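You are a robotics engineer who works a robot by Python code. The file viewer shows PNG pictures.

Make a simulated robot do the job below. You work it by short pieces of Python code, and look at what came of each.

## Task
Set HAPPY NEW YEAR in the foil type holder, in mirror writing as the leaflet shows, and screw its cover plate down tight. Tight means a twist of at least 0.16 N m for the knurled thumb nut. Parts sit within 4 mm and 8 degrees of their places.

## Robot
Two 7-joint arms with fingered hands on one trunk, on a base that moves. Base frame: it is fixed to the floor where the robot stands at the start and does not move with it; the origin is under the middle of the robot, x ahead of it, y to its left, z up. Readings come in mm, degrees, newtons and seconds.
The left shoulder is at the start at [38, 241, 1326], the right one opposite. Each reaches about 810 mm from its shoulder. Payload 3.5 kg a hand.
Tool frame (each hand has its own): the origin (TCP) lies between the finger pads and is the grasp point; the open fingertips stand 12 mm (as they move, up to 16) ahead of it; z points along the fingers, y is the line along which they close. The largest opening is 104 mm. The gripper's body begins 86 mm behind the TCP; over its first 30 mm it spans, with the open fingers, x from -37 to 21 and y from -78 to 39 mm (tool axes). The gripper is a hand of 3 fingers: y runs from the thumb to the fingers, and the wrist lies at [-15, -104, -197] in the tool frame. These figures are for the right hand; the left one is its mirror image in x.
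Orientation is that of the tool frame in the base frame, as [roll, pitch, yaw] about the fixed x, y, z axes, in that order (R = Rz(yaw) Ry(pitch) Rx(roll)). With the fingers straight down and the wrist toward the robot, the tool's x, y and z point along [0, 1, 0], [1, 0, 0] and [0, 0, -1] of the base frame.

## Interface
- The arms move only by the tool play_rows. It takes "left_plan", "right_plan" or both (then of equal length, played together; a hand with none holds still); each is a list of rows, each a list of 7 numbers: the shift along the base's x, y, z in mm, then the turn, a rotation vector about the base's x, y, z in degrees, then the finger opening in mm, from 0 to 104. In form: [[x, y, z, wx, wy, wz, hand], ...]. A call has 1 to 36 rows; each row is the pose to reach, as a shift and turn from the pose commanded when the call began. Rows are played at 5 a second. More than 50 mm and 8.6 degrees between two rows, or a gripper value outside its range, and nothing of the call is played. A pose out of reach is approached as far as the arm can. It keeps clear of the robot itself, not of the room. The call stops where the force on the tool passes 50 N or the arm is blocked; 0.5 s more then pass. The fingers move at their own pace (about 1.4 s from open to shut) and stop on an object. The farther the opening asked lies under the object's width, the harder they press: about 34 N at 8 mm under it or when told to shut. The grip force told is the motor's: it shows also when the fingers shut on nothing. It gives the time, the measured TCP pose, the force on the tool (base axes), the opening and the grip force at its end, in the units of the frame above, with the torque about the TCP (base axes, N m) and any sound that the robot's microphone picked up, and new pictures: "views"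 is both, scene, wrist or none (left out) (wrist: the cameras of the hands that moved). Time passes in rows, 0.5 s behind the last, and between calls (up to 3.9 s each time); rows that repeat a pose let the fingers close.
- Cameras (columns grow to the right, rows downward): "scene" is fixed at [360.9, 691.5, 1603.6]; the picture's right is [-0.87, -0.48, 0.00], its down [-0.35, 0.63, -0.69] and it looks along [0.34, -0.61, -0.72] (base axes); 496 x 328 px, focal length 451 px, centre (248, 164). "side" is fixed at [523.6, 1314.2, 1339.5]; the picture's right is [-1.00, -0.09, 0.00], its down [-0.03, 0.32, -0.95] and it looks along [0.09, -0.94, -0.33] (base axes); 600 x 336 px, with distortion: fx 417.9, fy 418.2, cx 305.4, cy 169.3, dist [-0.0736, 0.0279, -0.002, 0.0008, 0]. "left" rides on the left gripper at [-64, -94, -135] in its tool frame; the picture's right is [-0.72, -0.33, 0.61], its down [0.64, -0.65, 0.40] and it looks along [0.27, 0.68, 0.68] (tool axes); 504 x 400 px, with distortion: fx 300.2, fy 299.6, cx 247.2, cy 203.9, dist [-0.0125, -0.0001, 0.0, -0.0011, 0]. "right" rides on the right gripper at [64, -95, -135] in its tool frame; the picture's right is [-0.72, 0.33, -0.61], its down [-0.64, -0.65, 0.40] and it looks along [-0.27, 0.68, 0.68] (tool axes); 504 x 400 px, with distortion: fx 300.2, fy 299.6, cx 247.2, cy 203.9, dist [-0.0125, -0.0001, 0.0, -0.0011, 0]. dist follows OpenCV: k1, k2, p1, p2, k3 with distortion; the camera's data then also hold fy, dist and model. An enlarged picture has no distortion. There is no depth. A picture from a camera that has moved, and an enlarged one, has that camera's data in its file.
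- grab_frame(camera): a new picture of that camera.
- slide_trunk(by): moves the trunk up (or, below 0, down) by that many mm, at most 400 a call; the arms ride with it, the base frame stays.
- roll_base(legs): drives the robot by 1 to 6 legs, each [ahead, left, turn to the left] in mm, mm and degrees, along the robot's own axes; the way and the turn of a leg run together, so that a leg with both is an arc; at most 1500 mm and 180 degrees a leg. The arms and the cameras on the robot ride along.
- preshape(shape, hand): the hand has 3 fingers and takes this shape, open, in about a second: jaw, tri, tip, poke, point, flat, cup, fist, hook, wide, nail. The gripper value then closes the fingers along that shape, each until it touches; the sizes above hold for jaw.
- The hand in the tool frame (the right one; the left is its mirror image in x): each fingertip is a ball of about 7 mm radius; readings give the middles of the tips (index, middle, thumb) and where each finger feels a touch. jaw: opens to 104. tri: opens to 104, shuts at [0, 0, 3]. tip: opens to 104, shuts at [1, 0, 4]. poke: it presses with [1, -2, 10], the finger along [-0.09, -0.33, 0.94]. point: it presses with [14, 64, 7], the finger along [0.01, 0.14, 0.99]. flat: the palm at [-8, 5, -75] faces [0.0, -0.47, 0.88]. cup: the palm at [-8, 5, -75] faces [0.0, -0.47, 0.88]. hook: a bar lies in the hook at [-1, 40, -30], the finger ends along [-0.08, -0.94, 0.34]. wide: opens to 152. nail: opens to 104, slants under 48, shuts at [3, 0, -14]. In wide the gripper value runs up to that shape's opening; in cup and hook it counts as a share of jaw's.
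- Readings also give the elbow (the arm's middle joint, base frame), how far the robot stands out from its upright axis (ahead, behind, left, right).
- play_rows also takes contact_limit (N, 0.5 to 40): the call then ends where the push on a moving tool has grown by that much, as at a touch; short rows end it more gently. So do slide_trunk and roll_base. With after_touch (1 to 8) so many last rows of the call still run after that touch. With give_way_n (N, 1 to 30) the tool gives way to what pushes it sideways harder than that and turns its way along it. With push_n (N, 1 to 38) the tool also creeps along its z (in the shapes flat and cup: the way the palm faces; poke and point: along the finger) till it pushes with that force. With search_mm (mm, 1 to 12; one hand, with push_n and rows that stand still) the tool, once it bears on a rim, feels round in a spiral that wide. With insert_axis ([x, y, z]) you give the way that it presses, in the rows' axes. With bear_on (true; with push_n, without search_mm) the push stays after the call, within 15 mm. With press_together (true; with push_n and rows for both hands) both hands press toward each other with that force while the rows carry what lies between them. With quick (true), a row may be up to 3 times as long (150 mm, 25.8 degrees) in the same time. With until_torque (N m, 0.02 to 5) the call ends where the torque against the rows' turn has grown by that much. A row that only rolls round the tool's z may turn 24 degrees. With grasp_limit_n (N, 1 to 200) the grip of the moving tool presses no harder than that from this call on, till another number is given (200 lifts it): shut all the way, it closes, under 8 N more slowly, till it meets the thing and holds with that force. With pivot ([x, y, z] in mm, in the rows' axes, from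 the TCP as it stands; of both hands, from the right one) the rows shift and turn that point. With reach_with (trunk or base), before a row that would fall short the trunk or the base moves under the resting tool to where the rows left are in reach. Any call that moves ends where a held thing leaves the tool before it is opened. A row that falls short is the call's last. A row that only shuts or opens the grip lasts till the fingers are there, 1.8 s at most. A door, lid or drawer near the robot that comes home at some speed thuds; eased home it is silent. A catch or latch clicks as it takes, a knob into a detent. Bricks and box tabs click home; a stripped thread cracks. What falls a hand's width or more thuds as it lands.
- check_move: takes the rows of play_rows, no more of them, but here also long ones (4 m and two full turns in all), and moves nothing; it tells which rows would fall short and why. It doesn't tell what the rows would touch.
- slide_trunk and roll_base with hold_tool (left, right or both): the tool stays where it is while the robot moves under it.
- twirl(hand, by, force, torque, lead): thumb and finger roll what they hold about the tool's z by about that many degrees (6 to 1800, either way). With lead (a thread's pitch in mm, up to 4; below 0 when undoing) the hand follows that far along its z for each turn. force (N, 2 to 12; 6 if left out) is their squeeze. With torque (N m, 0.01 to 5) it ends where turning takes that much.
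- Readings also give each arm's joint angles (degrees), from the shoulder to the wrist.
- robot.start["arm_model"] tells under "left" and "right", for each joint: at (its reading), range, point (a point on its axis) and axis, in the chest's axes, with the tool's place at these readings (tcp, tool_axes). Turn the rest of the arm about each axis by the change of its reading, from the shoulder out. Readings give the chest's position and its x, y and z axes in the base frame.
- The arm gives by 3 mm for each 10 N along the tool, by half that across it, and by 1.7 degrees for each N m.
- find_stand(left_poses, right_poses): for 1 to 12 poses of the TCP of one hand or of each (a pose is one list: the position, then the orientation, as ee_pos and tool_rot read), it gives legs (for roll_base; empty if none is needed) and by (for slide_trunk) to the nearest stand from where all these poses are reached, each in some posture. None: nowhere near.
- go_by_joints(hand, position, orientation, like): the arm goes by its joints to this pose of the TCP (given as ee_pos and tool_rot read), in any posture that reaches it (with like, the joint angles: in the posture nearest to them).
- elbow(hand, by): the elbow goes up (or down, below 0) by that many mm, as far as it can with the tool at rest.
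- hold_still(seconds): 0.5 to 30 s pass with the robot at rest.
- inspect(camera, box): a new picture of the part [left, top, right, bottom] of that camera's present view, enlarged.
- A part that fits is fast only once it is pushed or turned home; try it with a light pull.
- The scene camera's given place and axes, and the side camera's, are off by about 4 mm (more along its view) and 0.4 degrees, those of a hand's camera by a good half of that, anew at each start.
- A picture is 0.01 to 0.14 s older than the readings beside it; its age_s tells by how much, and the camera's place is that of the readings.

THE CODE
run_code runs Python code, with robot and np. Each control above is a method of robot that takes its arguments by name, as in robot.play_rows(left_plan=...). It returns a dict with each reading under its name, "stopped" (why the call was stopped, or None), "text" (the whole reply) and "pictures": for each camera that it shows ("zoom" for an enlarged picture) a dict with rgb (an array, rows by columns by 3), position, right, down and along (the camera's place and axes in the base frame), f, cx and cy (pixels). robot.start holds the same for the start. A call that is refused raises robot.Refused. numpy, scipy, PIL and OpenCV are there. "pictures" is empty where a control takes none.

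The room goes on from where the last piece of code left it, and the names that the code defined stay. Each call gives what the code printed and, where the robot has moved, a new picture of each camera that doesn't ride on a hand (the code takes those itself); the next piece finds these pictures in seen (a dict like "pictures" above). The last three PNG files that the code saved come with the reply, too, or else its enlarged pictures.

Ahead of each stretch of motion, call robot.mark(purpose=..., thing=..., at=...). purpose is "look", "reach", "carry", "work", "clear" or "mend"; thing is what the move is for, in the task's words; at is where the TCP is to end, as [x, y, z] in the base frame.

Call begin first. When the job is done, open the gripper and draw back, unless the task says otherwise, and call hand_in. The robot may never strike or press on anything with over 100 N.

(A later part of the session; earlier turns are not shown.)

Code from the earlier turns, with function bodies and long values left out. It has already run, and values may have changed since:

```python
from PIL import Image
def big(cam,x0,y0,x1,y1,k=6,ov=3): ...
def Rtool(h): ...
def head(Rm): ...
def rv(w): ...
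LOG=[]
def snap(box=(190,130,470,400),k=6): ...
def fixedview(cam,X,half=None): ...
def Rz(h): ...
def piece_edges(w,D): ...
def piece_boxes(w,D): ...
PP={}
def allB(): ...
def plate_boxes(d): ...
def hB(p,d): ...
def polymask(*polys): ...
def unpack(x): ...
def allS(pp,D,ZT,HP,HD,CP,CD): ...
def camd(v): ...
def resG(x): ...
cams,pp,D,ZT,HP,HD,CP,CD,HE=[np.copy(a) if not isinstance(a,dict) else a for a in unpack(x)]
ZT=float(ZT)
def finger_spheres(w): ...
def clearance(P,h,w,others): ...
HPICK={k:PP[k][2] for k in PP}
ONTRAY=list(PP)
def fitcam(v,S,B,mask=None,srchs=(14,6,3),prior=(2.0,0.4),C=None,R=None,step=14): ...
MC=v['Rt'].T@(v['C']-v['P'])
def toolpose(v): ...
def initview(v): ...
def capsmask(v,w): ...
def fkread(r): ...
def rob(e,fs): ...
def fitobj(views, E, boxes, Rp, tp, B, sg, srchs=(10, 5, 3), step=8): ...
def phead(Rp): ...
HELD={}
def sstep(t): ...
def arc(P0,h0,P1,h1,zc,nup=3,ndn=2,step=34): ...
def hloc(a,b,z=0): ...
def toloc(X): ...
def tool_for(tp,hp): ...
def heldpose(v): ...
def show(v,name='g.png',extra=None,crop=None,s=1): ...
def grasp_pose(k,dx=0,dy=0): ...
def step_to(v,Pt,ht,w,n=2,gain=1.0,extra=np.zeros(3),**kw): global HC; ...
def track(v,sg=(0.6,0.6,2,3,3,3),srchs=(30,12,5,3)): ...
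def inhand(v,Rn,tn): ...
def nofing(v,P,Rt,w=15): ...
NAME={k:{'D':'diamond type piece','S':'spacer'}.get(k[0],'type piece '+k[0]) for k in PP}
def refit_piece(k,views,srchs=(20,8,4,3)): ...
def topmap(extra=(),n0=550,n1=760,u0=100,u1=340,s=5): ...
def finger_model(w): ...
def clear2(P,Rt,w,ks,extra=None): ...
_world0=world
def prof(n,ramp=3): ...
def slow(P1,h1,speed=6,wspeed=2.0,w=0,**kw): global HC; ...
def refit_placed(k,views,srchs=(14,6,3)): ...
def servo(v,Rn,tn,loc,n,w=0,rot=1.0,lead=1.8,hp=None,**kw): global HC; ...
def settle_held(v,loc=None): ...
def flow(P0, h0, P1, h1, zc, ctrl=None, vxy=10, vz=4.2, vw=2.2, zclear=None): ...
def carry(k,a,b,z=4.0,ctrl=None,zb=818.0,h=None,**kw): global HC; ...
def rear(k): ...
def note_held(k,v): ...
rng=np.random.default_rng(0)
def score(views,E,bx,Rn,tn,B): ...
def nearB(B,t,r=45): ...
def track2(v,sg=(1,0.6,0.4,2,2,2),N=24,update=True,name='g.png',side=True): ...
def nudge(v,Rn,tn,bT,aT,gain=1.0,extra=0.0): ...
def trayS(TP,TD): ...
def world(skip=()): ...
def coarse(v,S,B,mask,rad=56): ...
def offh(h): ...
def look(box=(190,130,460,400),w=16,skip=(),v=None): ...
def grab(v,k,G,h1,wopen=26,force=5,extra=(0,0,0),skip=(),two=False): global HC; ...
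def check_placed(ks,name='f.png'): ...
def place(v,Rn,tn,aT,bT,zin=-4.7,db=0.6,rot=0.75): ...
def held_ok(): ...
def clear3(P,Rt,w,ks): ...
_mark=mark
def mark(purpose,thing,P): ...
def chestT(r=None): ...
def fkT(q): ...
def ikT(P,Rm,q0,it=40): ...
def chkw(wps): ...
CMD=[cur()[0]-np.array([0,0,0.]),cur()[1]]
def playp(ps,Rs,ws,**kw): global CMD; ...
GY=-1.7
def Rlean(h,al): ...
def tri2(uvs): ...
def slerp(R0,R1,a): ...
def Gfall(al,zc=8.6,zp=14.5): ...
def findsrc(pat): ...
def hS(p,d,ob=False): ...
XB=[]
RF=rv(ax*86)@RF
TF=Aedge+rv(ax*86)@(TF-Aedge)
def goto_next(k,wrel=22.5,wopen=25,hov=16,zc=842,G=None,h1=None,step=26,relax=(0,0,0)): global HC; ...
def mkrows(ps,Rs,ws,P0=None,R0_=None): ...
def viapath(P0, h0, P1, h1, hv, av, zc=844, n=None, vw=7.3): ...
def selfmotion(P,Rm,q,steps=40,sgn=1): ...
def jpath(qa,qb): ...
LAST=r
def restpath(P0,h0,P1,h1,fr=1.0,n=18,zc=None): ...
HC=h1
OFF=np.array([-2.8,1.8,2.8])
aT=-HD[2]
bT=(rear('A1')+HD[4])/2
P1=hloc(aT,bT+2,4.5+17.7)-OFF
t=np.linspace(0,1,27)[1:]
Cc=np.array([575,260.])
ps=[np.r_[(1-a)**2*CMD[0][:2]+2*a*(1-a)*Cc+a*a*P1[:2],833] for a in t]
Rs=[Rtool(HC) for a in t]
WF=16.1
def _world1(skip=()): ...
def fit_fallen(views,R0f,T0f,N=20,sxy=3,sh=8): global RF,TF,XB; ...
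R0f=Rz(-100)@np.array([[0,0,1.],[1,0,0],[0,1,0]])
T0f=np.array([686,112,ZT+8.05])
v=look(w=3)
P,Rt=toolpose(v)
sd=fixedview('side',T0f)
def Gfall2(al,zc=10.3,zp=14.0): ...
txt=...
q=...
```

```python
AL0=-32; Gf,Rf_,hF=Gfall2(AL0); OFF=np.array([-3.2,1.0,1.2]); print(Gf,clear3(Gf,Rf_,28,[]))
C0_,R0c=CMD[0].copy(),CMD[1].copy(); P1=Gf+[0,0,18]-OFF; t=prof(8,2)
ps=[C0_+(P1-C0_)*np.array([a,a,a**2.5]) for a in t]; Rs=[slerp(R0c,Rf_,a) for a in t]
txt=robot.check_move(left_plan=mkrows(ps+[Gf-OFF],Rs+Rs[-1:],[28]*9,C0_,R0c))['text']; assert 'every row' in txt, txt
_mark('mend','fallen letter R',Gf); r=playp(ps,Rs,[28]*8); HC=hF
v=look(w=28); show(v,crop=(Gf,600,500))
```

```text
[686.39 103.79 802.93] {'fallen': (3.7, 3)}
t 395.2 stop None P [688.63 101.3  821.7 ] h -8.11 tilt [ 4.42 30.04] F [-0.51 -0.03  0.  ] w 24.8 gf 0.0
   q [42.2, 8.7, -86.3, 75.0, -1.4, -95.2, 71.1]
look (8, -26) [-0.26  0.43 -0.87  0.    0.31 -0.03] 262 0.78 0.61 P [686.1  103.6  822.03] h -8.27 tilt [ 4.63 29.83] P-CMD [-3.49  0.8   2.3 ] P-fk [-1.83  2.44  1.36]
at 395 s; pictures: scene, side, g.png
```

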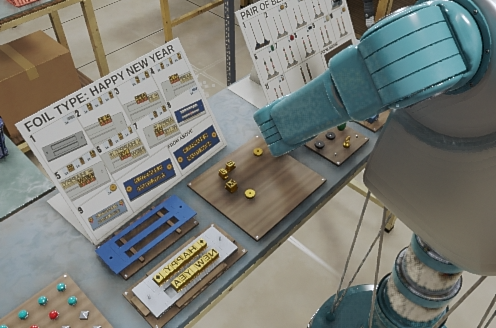

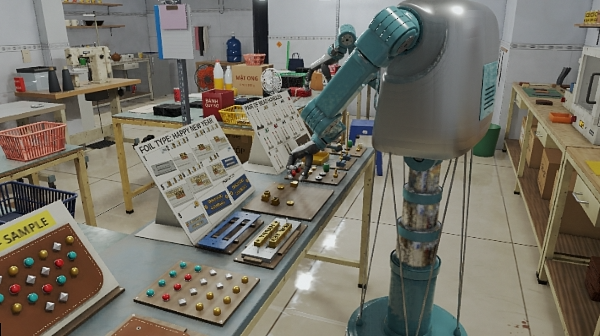

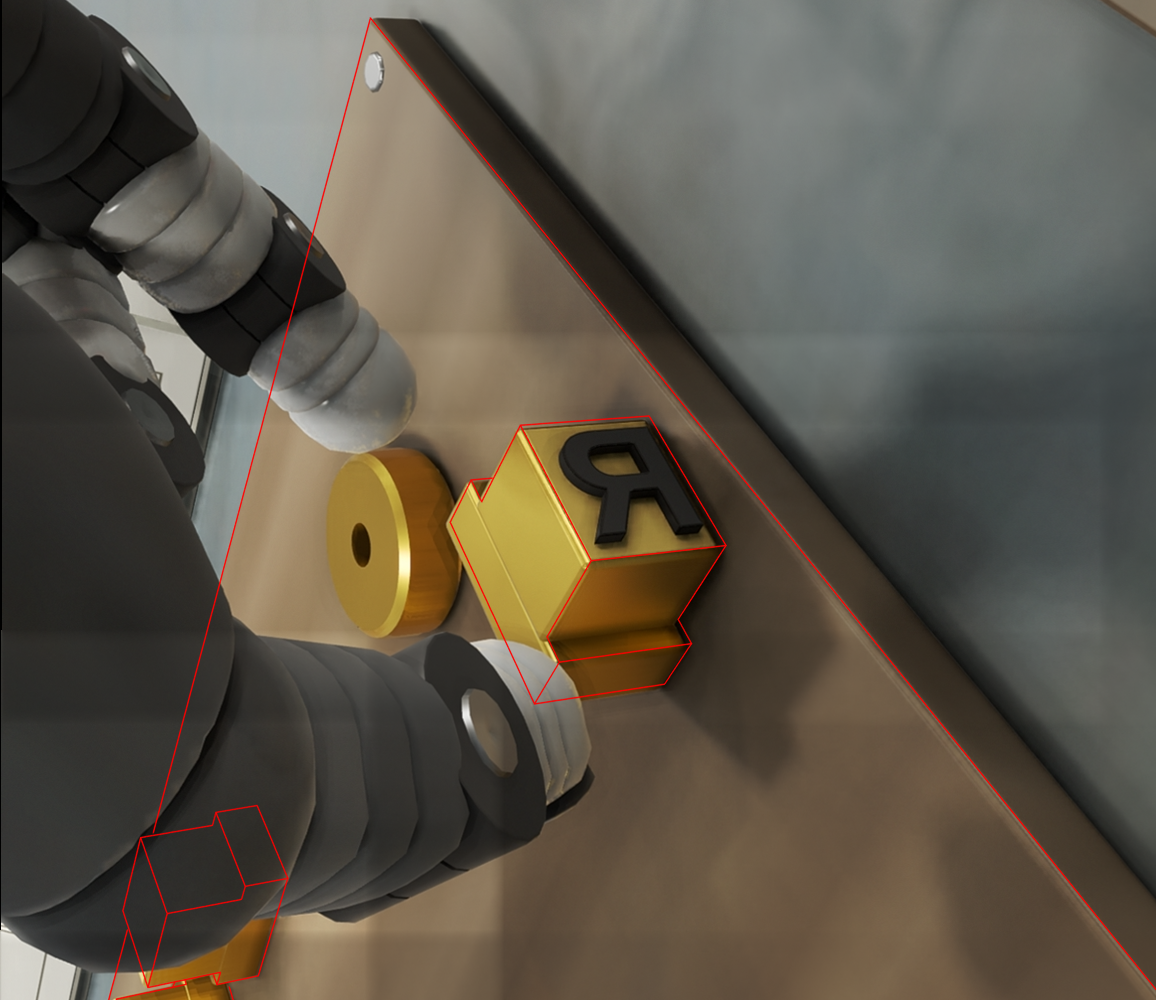

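```python
P,Rt=toolpose(v); dP=Gf-P+np.array([0.2,0,1.6]); print(dP)
t=prof(4,2); ps=[CMD[0]+dP*np.array([min(1,a*2),min(1,a*2),a]) for a in t]
r=playp(ps,[CMD[1]]*4,[28]*4,contact_limit=2.5); print(r['left_fingertips'],r.get('left_touch'))
v=look(w=28); P,Rt=toolpose(v); d=Gf+[0,0,0.7]-P; print(d)
assert np.abs(d).max()<2.5
p=CMD[0]+d*[1,1,0.5]; r=playp([p]*3,[CMD[1]]*3,[28,0,0],grasp_limit_n=4.5); print(r['left_fingertips'],r.get('left_touch'))
v=look(w=16,skip=['fallen']); P,Rt=toolpose(v); sd=fixedview('side',Gf)
fit_fallen([(v,capsmask(v,16),1),(sd,nofing(sd,P,Rt),0.6)],RF,TF,N=8,sxy=1,sh=3)
print([RF.T@(P+Rt@np.array(x)-TF) for x in r['left_fingertips']])
a=show(v,None,crop=(Gf,450,400)); b=show(sd,None,crop=(Gf,400,400),s=6)
hh=min(a.shape[0],b.shape[0]); Image.fromarray(np.hstack([a[:hh],b[:hh]])).save('f.png')
```

```text
[  0.49   0.2  -17.5 ]
t 396.6 stop None P [687.4  102.41 801.8 ] h -8.05 tilt [ 4.31 29.97] F [-0.04  0.92  0.7 ] w 24.8 gf 0.1
   q [41.1, 7.4, -86.6, 70.7, -2.3, -92.0, 72.1]
[[-0.7, 20.6, 4.2], [8.8, -3.8, -47.3], [0.8, -21.7, 3.0]] None
look (16, -22) [ 1.29  0.86 -1.46 -0.18  0.03 -0.07] 186 0.71 0.68 P [687.15 104.81 803.37] h -8.22 tilt [ 4.37 29.99] P-CMD [-2.94  1.82  1.13] P-fk [-1.    3.58 -0.07]
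[-0.75 -1.01  0.27]
t 398.3 stop None P [686.17 101.97 803.1 ] h -8.05 tilt [ 4.31 29.97] F [ 0.55  0.25 -0.7 ] w 11.5 gf 5.0
   q [40.9, 7.4, -86.7, 70.9, -2.4, -92.3, 72.2]
[[0.0, 13.0, 3.3], [9.1, -2.9, -53.3], [-0.5, -15.8, 2.3]] [[-0.2, 7.3, 3.6], None, [-0.1, -10.2, 3.2]]
look (16, -14) [-0.11  0.85 -0.65  0.07  0.13  0.03] 180 0.53 0.68 P [684.71 103.63 804.25] h -8.32 tilt [ 4.51 29.77] P-CMD [-4.62  1.65  1.88] P-fk [-1.09  1.93  1.4 ]
[105.  79.  78.  77.  77.] [686.02 121.56 797.56] top dir -101.16853256118996
[array([15.09,  3.93, 15.47]), array([ 0.11, 56.81, 38.24]), array([-13.63,   4.41,  17.85])]
at 398 s; pictures: scene, side, f.png
```

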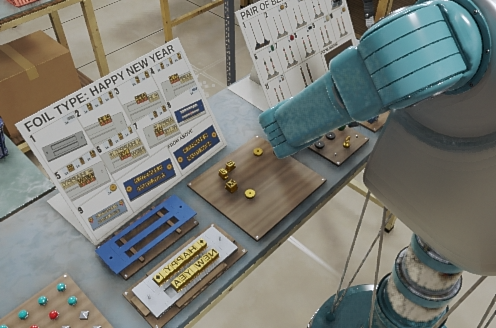

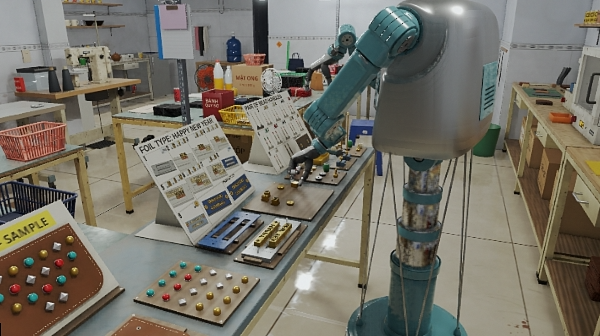

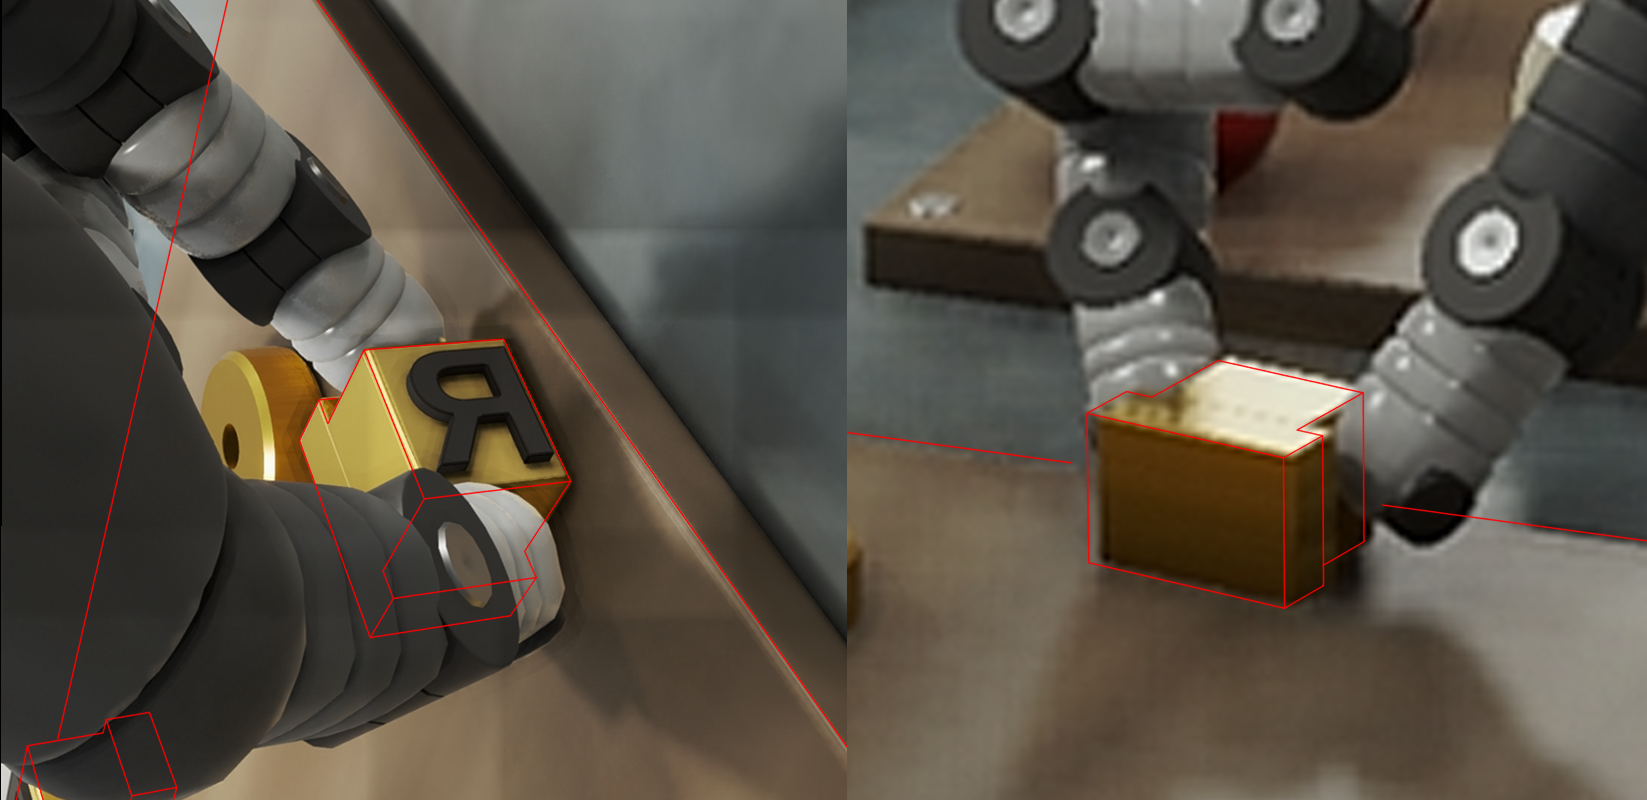

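```python
E=piece_edges(WF,D); bx=piece_boxes(WF,D); S,B=world(['fallen']); res=[]
views=[(v,capsmask(v,14),1)]
for i in range(30):
    R1=rv(rng.normal(size=3)*[.7,.7,2])@RF; c=np.array([0,0,12.]); t1=TF+RF@c+rng.normal(size=3)*.7-R1@c
    Rn,tn,d,st=fitobj(views,E,bx,R1,t1,[],(2,2,2,.5,.5,3),srchs=(10,5,3),step=7); res.append((score(views,E,bx,Rn,tn,[]),Rn,tn,st))
res.sort(key=lambda x:-x[0])
for sc_,Rn,tn,st in res[:4]: print(round(sc_),st,tn,np.degrees(np.arctan2(Rn[1,2],Rn[0,2])),[np.round(Rn.T@(P+Rt@np.array(x)-tn),1) for x in LAST['left_fingertips'][::2]])
Rw,tw=res[0][1:3]
fit_fallen([(sd,nofing(sd,P,Rt),1)],Rz(-98.3)@np.array([[0,0,1.],[1,0,0],[0,1,0]]),np.array([685.5,119.5,797.55]),N=10,sxy=.7,sh=2)
a=show(v,None,(Rw,tw,WF),crop=(Gf,450,400)); b=show(sd,None,crop=(Gf,400,400),s=6)
hh=min(a.shape[0],b.shape[0]); Image.fromarray(np.hstack([a[:hh],b[:hh]])).save('f.png')
```

```text
73 [(75, 0.46)] [687.17 122.7  797.04] -100.60458186707781 [array([14. ,  5.1, 16.8]), array([-14.7,   5.5,  18.9])]
73 [(64, 0.24)] [687.72 123.17 796.59] -99.87290141626458 [array([13.3,  5.6, 17.5]), array([-15.5,   5.8,  19.2])]
72 [(63, 0.28)] [687.91 123.31 796.46] -100.09238936036411 [array([13.2,  5.6, 17.6]), array([-15.6,   6. ,  19.5])]
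72 [(63, 0.3)] [687.94 123.33 796.44] -100.13438244229607 [array([13.2,  5.6, 17.7]), array([-15.6,   6. ,  19.5])]
[25. 25. 25. 25. 25.] [685.   120.76 797.55] top dir -99.86936586643697
at 398 s; pictures: f.png
```

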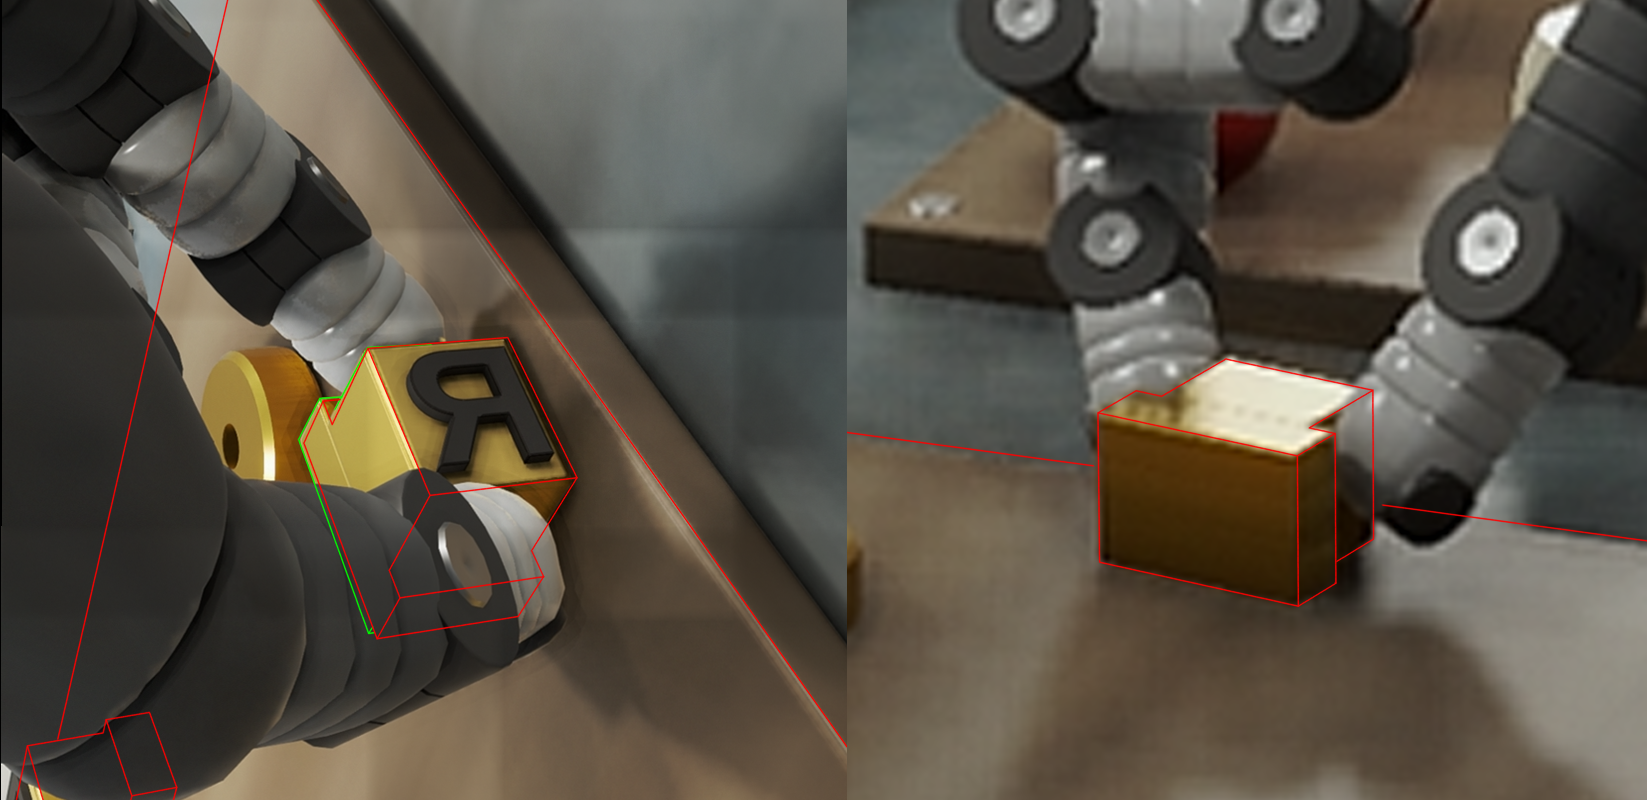

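```python
d=RF[:,2].copy(); d[2]=0; d/=np.linalg.norm(d); ax=np.cross(d,[0,0,1.]); ax=Rt[:,1]*np.sign(Rt[:,1]@ax); ax[2]=0; ax/=np.linalg.norm(ax)
Aedge=np.r_[TF[0],120.3,ZT]
HELD.update(k='R',R=Rt.T@RF,t=Rt.T@(TF-P))
C0_,R0c=CMD[0].copy(),CMD[1].copy(); th=82*prof(19,3)
ps=[C0_+(Aedge+rv(ax*x)@(P-Aedge)-P)+[0,0,-0.6*min(1,x/40)] for x in th]; Rs=[rv(ax*x)@R0c for x in th]
txt=robot.check_move(left_plan=mkrows(ps,Rs,[0]*len(ps),C0_,R0c))['text']; print(txt[:100]); assert 'every row' in txt
print(clear3(ps[-1]+P-C0_,Rs[-1],28,ONTRAY))
_mark('mend','fallen letter R',ps[-1]+P-C0_)
r=playp(ps,Rs,[0]*len(ps)); print(r['left_fingertips'],r.get('left_touch'))
XB=[]; RF=rv(ax*82)@RF; TF=Aedge+rv(ax*82)@(TF-Aedge)
v=look(w=16); P,Rt=toolpose(v); Rn,tn=heldpose(v); print(tn,np.degrees(Rn[:2,2]))
sd=fixedview('side',tn+[0,0,10])
a=show(v,'g.png',(Rn,tn,WF),crop=(tn+[0,0,10],600,500)); c=show(sd,'f.png',(Rn,tn,WF),crop=(tn+[0,0,10],500,400),s=6)
```

```text
every row is in reach
left fingertips at the last pose, as now bent (base frame): [[712.0, -63.0, 80
{'fallen': (4.9, 3)}
t 402.4 stop None P [691.07 130.46 806.4 ] h -8.31 tilt [ -6.66 -43.32] F [ 0.38 -0.62  1.  ] w 11.5 gf 4.5
   q [18.4, 40.4, -59.9, 78.3, 0.2, 2.5, 102.9]
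[[0.0, 13.0, 3.3], [8.8, -3.4, -54.9], [-1.2, -15.7, 3.3]] [[-0.5, 8.1, 3.8], None, [-0.7, -9.3, 3.2]]
look (44, 30) [ 0.45  0.14  0.38  0.04 -0.08 -0.31] 102 0.13 0.97 P [694.78 134.01 809.33] h -8.01 tilt [ -6.18 -43.64] P-CMD [1.28 3.49 3.87] P-fk [2.69 2.43 3.16]
[691.98 130.09 791.57] [-2.58 -7.68]
at 402 s; pictures: scene, side, g.png, f.png
```

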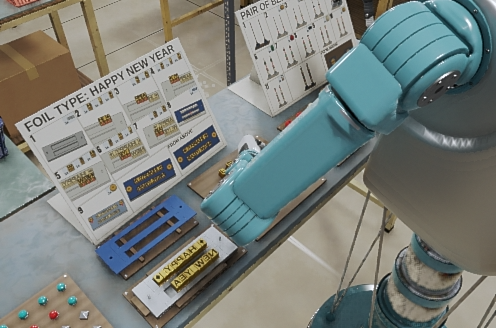

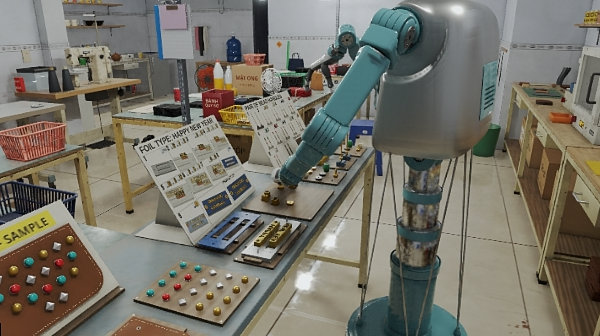

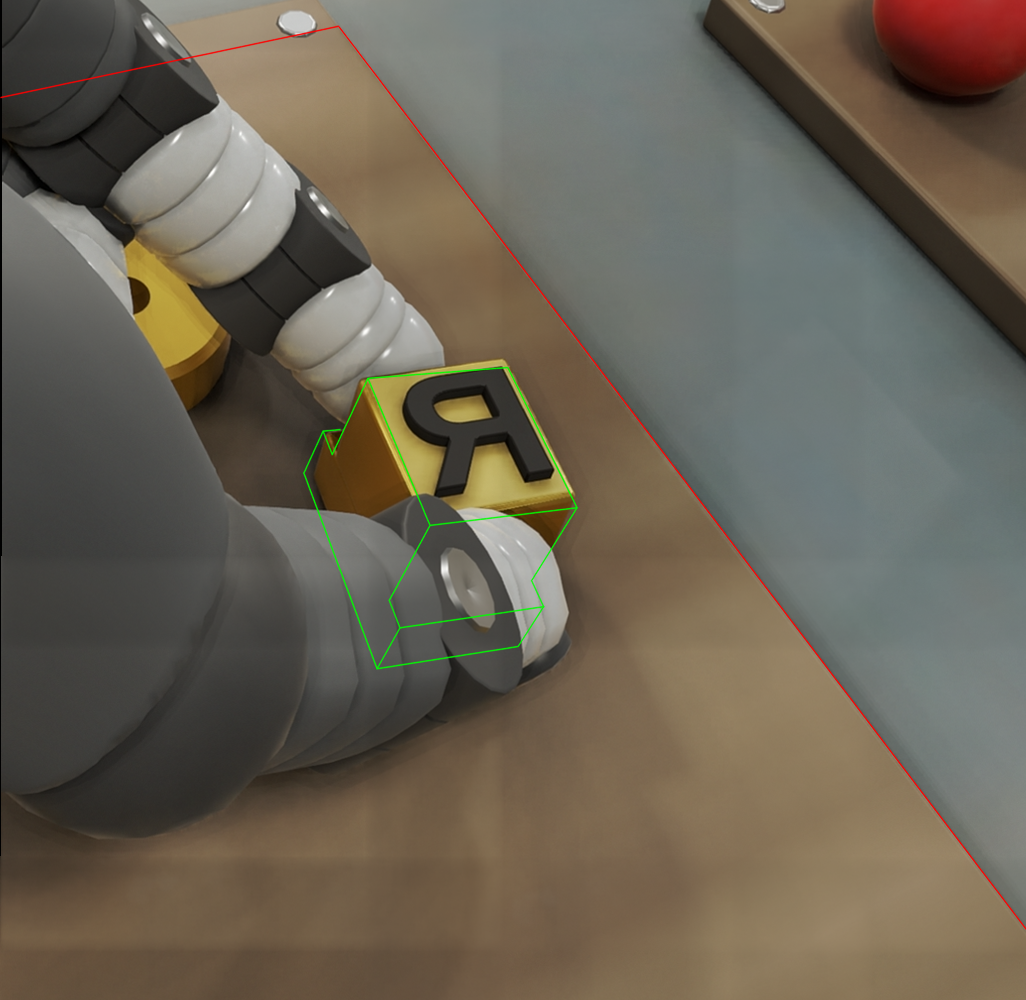

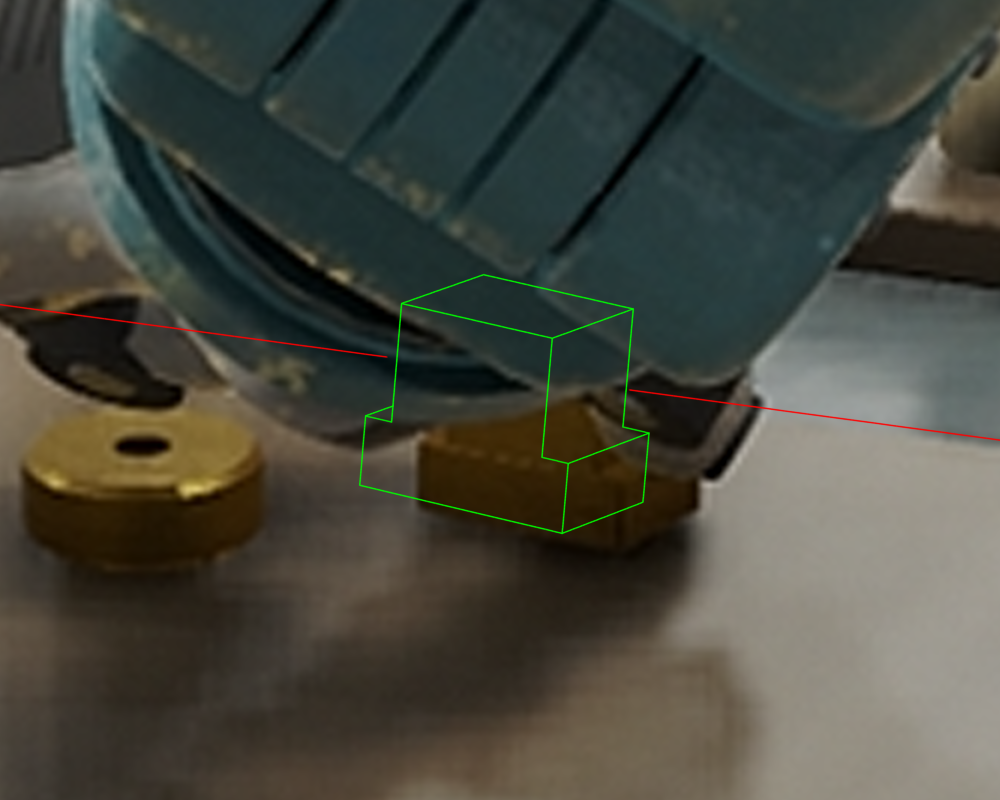

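```python
HELD.clear(); PP['R']=np.array([686.0,128.5,-9.5,16.1]); HPICK['R']=-9.5; ONTRAY.append('R')
G,h1=grasp_pose('R'); OFF=np.array([-3.6,1.2,1.8]); print(G,h1)
C0_,R0c=CMD[0].copy(),CMD[1].copy(); t=prof(9,2); P1=G+[0,0,5]-OFF; print(P1-C0_)
ps=[C0_]+[C0_+(P1-C0_)*np.array([a,a,min(1,a*2)]) for a in t]; Rs=[R0c]+[slerp(R0c,Rtool(h1),a) for a in t]
txt=robot.check_move(left_plan=mkrows(ps,Rs,[29]*len(ps),C0_,R0c))['text']; print(txt[:100]); assert 'every row' in txt
_mark('mend','fallen letter R',G)
r=playp(ps,Rs,[29]*len(ps)); HC=h1; print(r['left_fingertips'],r.get('left_touch'))
sd=fixedview('side',np.r_[PP['R'][:2],800]); v=snap((190,130,460,400))
Image.fromarray(show(sd,None,crop=(np.r_[PP['R'][:2],802],400,350),s=6)).save('h.png')
v=look(w=29,v=v); show(v,crop=(G,600,600))
```

```text
[687.68 128.22 807.91] -9.5
[-2.22 -3.49  5.64]
every row is in reach
left fingertips at the last pose, as now bent (base frame): [[710.0, -63.0, 80
t 405.9 stop None P [687.94 127.12 811.5 ] h -9.10 tilt [-0.02 -0.1 ] F [-0.56  0.16 -0.2 ] w 27.4 gf 0.0
   q [36.9, 32.9, -80.3, 96.2, 2.0, -66.2, 85.1]
[[-0.7, 22.2, 3.5], [9.3, -4.0, -48.7], [0.2, -23.4, 3.4]] None
look (14, -16) [-1.98  0.56 -0.    0.24  0.33 -0.1 ] 168 0.71 0.65 P [685.18 128.87 812.88] h -9.40 tilt [ 0.33 -0.49] P-CMD [-6.1   1.85  1.77] P-fk [-2.83  1.32  1.21]
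at 406 s; pictures: scene, side, h.png, g.png
```

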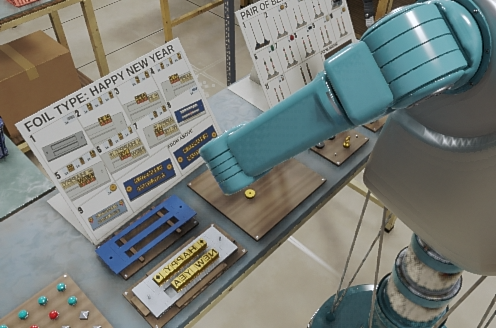

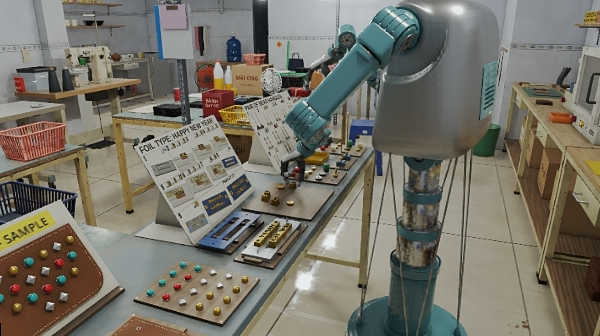

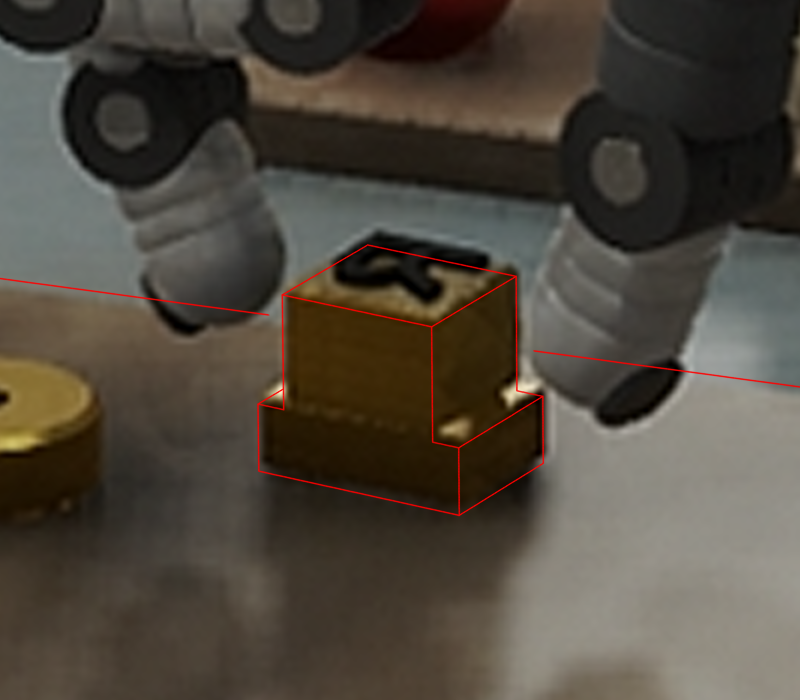

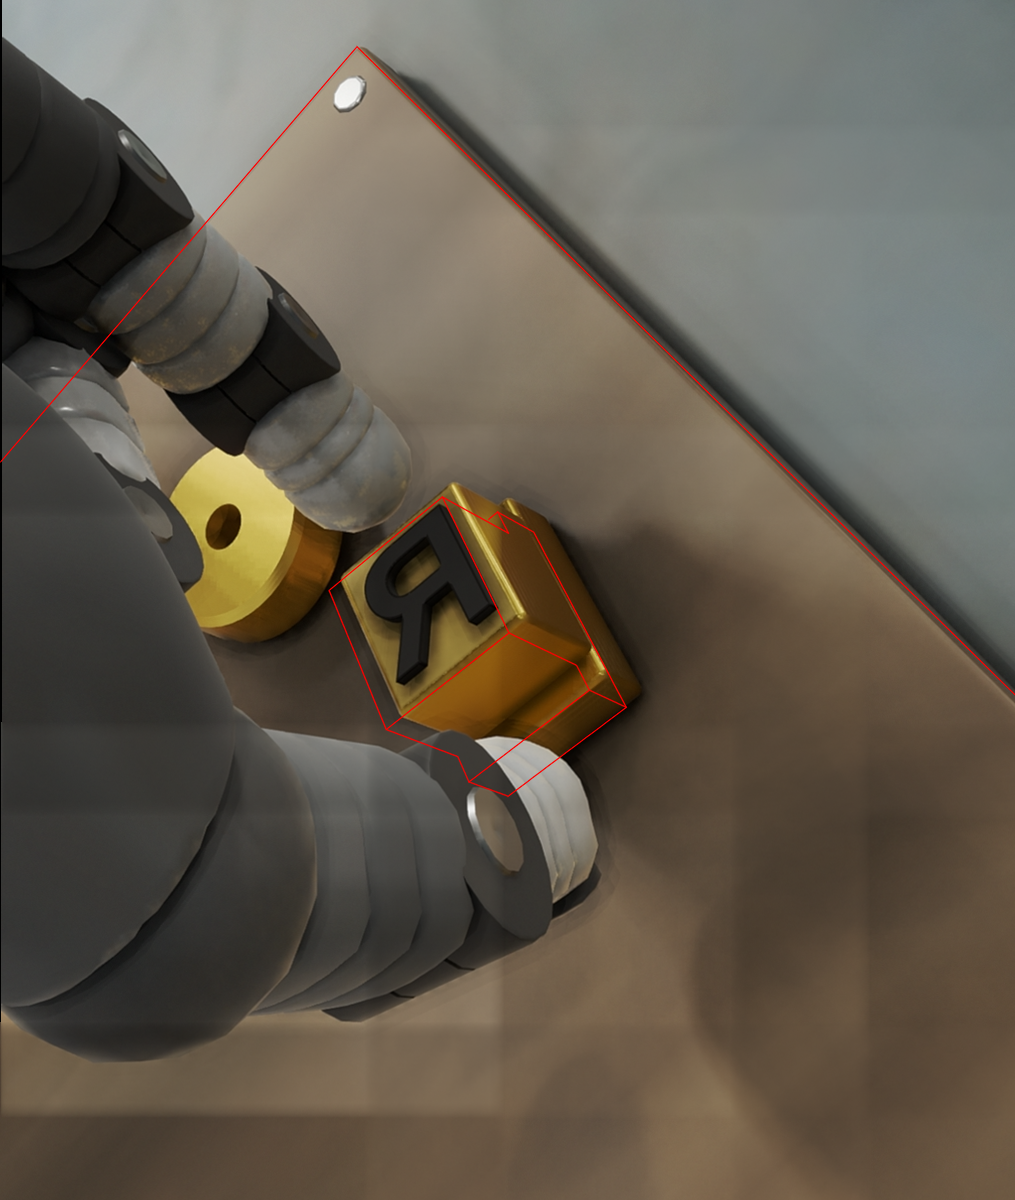

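```python
P,Rt=toolpose(v)
for it in range(2):
    refit_piece('R',[(v,capsmask(v,29),1),(sd,nofing(sd,P,Rt),1.0)]); v=look(w=29,v=v); P,Rt=toolpose(v)
refit_piece('R',[(v,capsmask(v,29),1)])
G,h1=grasp_pose('R'); print(G,h1,G-P)
v=grab(v,'R',G,h1,wopen=27,extra=(0,0,-0.9)); print(held_ok(),HELD['t'])
Rn,tn=track2(v,N=14)
```

```text
R [ 0.41 -0.08  0.    0.02  0.01 -0.51] [(100, 0.59), (15, 1.07)] [686.41 128.42 -10.01  16.1 ]
look (14, -16) [-1.72  0.8  -0.67  0.3   0.42 -0.11] 174 0.80 0.62 P [685.65 128.98 812.32] h -9.39 tilt [ 0.42 -0.55] P-CMD [-5.62  1.96  1.21] P-fk [-2.36  1.43  0.65]
R [-0.32 -1.99  0.   -0.03  0.01 -0.19] [(131, 0.71), (15, 0.52)] [686.09 126.43 -10.2   16.1 ]
look (10, -22) [-0.58 -0.66 -2.37 -0.16  0.7  -0.48] 193 0.32 0.81 P [686.62 129.45 811.04] h -9.03 tilt [ 0.7  -0.08] P-CMD [-4.65  2.43 -0.06] P-fk [-1.39  1.9  -0.63]
R [ 0.11  0.08  0.   -0.    0.03  2.33] [(138, 0.41)] [686.2  126.51  -7.87  16.1 ]
[687.89 126.27 807.91] -7.865204259305894 [ 1.26 -3.17 -3.14]
t 408.4 stop None P [691.08 123.93 807.5 ] h -8.30 tilt [-0.01 -0.1 ] F [ 0.38 -0.62  0.8 ] w 9.3 gf 4.9
   q [36.8, 31.7, -80.0, 94.5, 1.9, -66.3, 85.5]
[[-0.4, 12.9, 5.3], [8.9, -3.7, -52.5], [-0.4, -16.6, 3.4]] [[0.5, 8.7, 5.1], None, [-0.4, -10.4, 2.4]]
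look (10, -10) [ 0.01 -0.21 -0.02  0.02  0.03 -0.2 ] 116 0.07 1.00 P [689.43 125.11 808.58] h -8.14 tilt [ 0.03 -0.27] P-CMD [-3.1   1.26  1.51] P-fk [-1.28  0.4   0.71]
held R moved [ 0.66 -0.27  0.  ] [(89, 0.52)] score 110 in tool [ 0.84 -2.72 19.06] rot [0.36 0.63 0.47]
True [ 0.84 -2.72 19.06]
track [123. 120. 119. 118. 117.] [(130, 0.23), (28, 0.61)] in tool [ 0.6  -3.03 18.82] [ 0.93 -2.    0.8 ] | local [  92.6  -372.09  -11.38] h -9.31 tilt [1.19 2.11]
at 408 s; pictures: scene, side, f.png, g.png
```

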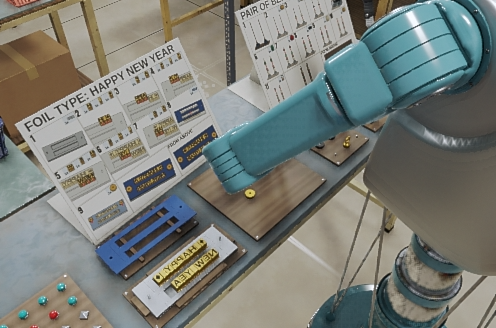

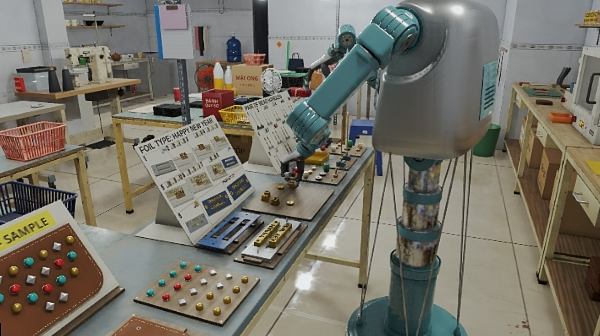

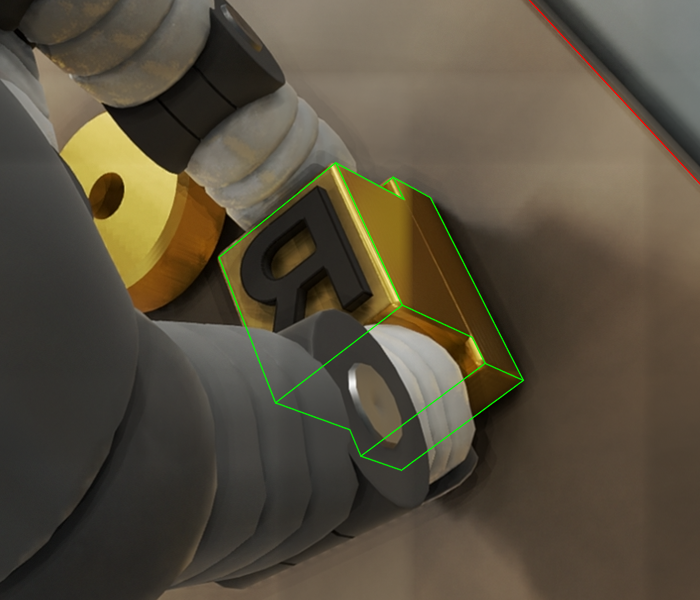

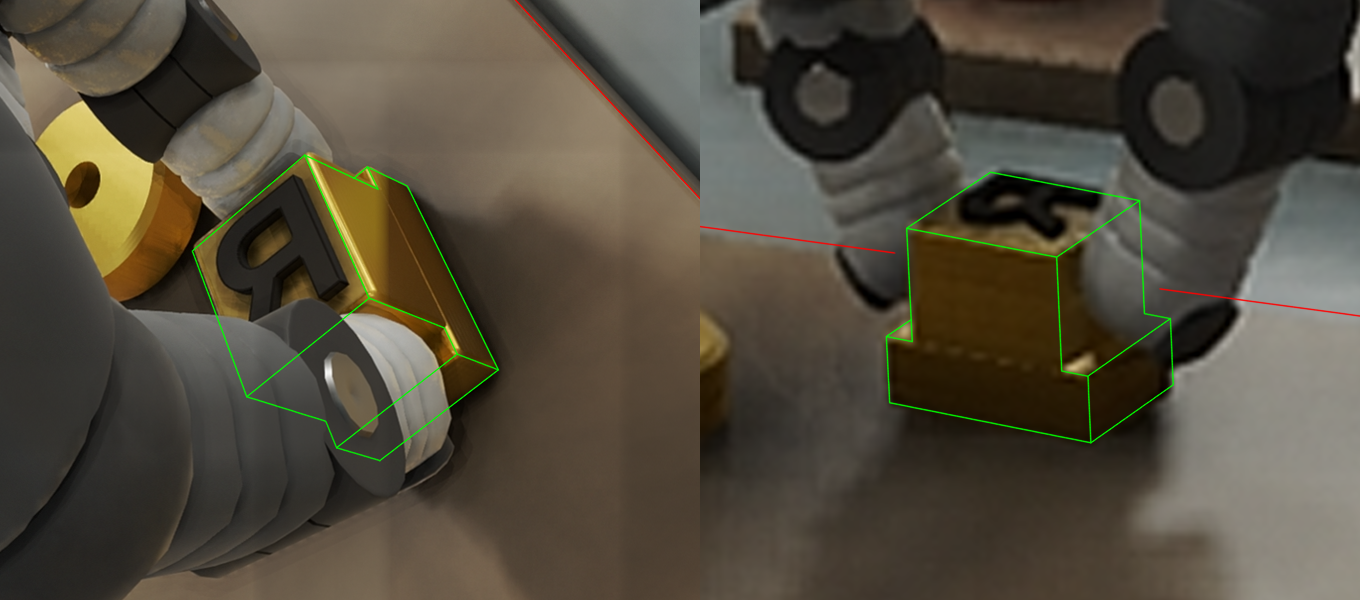

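```python
C0_=CMD[0].copy(); p=C0_+np.array([-0.5,0.4,-2.2])
r=playp([C0_,p,p,p],[CMD[1]]*4,[23,23,0,0],grasp_limit_n=5); print(r['left_fingertips'],r.get('left_touch'))
HELD['t']=np.array([0.2,-2.3,17.0]); v=look(w=16); Rn,tn=track2(v,N=16)
```

```text
t 411.3 stop None P [690.18 125.34 805.8 ] h -8.30 tilt [-0.01 -0.1 ] F [-0.38  0.62  0.1 ] w 13.4 gf 5.2
   q [36.6, 31.5, -80.0, 94.0, 1.8, -66.0, 85.5]
[[0.1, 14.5, 3.9], [7.8, -2.9, -54.6], [-0.9, -14.2, 2.9]] [[-0.1, 10.3, 4.4], None, [-0.7, -7.5, 3.0]]
look (8, 0) [ 0.   -0.2  -0.02  0.02  0.03 -0.2 ] 116 0.06 1.00 P [689.1  125.03 806.66] h -8.14 tilt [ 0.03 -0.27] P-CMD [-2.94  0.79  1.79] P-fk [-0.96  0.24  1.45]
track [128. 124. 123. 122. 121.] [(148, 0.47), (29, 0.34)] in tool [ 0.63 -0.68 16.91] [ 0.34 -2.02  0.7 ] | local [  94.6  -372.47  -11.38] h -9.21 tilt [0.61 2.22]
at 411 s; pictures: scene, side, g.png
```

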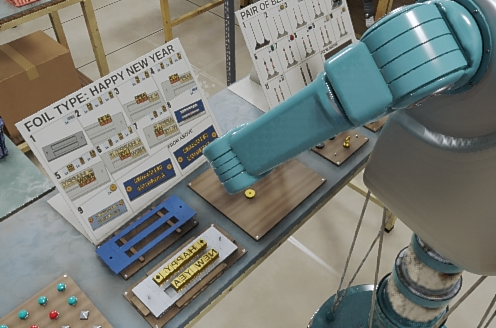

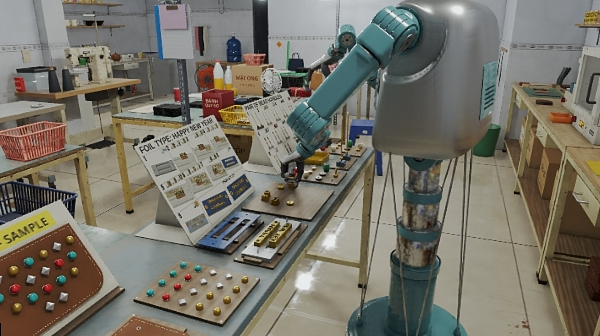

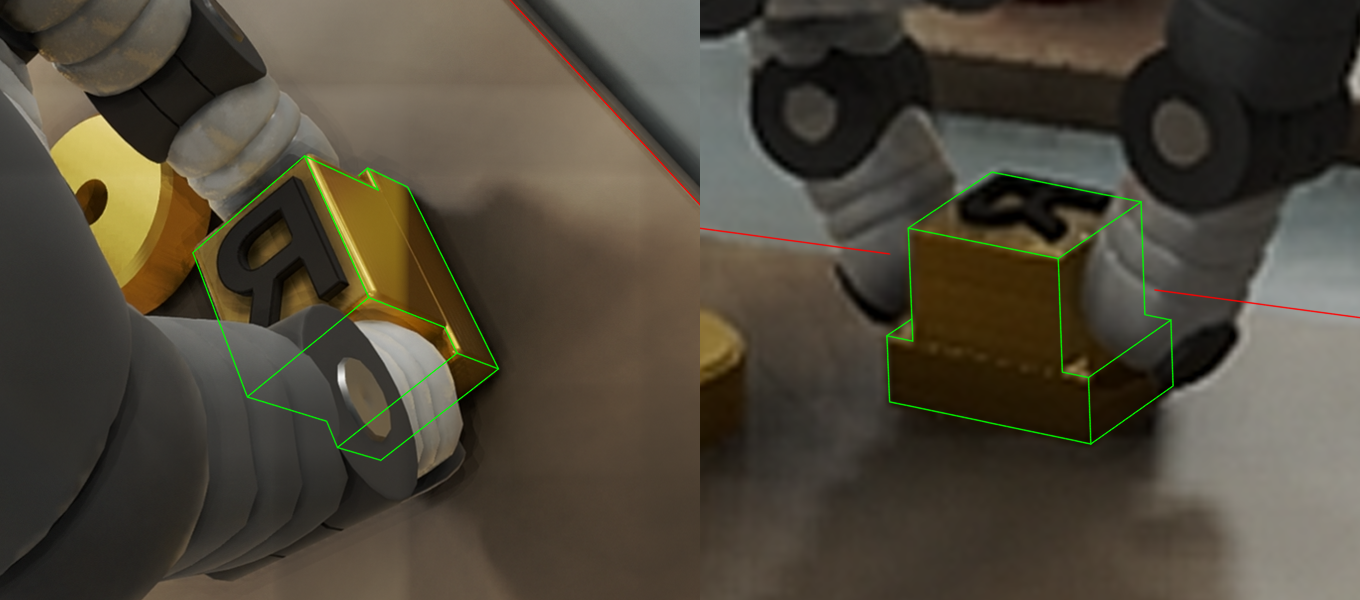

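```python
HELD['R']=Rt.T@Rz(-9.2) if False else (Rtool(-8.14).T@Rz(-9.0))
OFF=np.array([-2.8,1.8,2.6]); aT=-HD[2]; bT=(rear('A1')+HD[4])/2
h1=HP[3]+0.86; P1=hloc(aT,bT+2,4.5)-Rtool(h1)@HELD['t']-OFF; P0=CMD[0].copy(); zc=818+17-OFF[2]; zl=P0[2]+7.5
s=np.linspace(0,1,600)[:,None]; xy=(1-s)**2*P0[:2]+2*s*(1-s)*np.array([572,240.])+s**2*P1[:2]
L=np.r_[0,np.cumsum(np.linalg.norm(np.diff(xy,axis=0),axis=1))]; sm=lambda x:(lambda y:y*y*(3-2*y))(np.clip(x,0,1))
z=zl-4*(1-np.sqrt(1-(1-np.clip(L/12,0,1))**2))+(zc-zl)*sm((xy[:,1]-280)/85)-5*(1-np.sqrt(1-(1-np.clip((L[-1]-L)/12,0,1))**2))
hh=HC+(h1-HC)*np.clip(L/L[-1]*1.3,0,1)
pts=np.vstack([np.c_[np.tile(P0[:2],(20,1)),np.linspace(P0[2],zl-4,20),np.full(20,HC)],np.c_[xy,z,hh],np.c_[np.tile(P1[:2],(20,1)),np.linspace(zc-5,P1[2],20),np.full(20,h1)]])
d=np.diff(pts,axis=0); T=np.r_[0,np.cumsum(np.sqrt((np.linalg.norm(d[:,:2],axis=1)/9.5)**2+(d[:,2]/3.5)**2)+1e-9)]
mark('carry',NAME['R'],P1+OFF+[0,0,-9]); print(T[-1])
for c in range(2):
    a,b=T[-1]*c/2,T[-1]*(c+1)/2; n=min(36,int(np.ceil(b-a+3))); tt=a+(b-a)*prof(n,3); ch=np.array([np.interp(tt,T,pts[:,j]) for j in range(4)]).T
    r=playp([x[:3] for x in ch],[Rtool(x[3]) for x in ch],[0]*n); HC=ch[-1][3]; print(n,r['left_fingertips'],r.get('left_touch'))
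    if r['stopped']: HC=head(CMD[1]); break
v=look(); Rn,tn=track2(v)
```

```text
54.461300618692505
t 417.7 stop None P [591.95 330.15 825.  ] h -2.10 tilt [-0.  -0.1] F [-0.12  0.07  0.4 ] w 13.4 gf 5.0
   q [18.9, 68.0, -81.0, 120.5, -14.5, -59.8, 105.3]
31 [[0.1, 14.5, 3.9], [8.1, -3.2, -55.4], [-0.9, -14.2, 2.9]] [[0.9, 10.6, 3.1], None, [0.8, -7.9, 2.9]]
t 424.1 stop None P [573.48 552.59 820.4 ] h 1.30 tilt [ 0.1 -0.2] F [-0.33 -0.3  -1.4 ] w 13.4 gf 5.0
   q [6.1, 88.6, -81.8, 100.1, -51.1, -32.1, 153.1]
31 [[0.1, 14.5, 3.9], [8.1, -3.2, -55.4], [-0.9, -14.2, 2.9]] [[0.6, 9.8, 3.5], None, [0.5, -8.3, 3.3]]
look (24, -2) [-0.18 -0.43 -1.33  0.01  0.28 -0.18] 970 0.68 0.71 P [573.45 554.55 821.39] h 1.39 tilt [ 0.28 -0.26] P-CMD [-3.36  1.35  1.45] P-fk [-0.39  0.61  1.13]
track [133. 132. 132. 132. 131.] [(130, 0.65), (45, 0.48)] in tool [ 0.6  -0.6  16.81] [-0.64  0.48 -0.42] | local [-18.37  57.63   3.43] h 1.46 tilt [-0.91 -0.23]
at 424 s; pictures: scene, side, g.png
```

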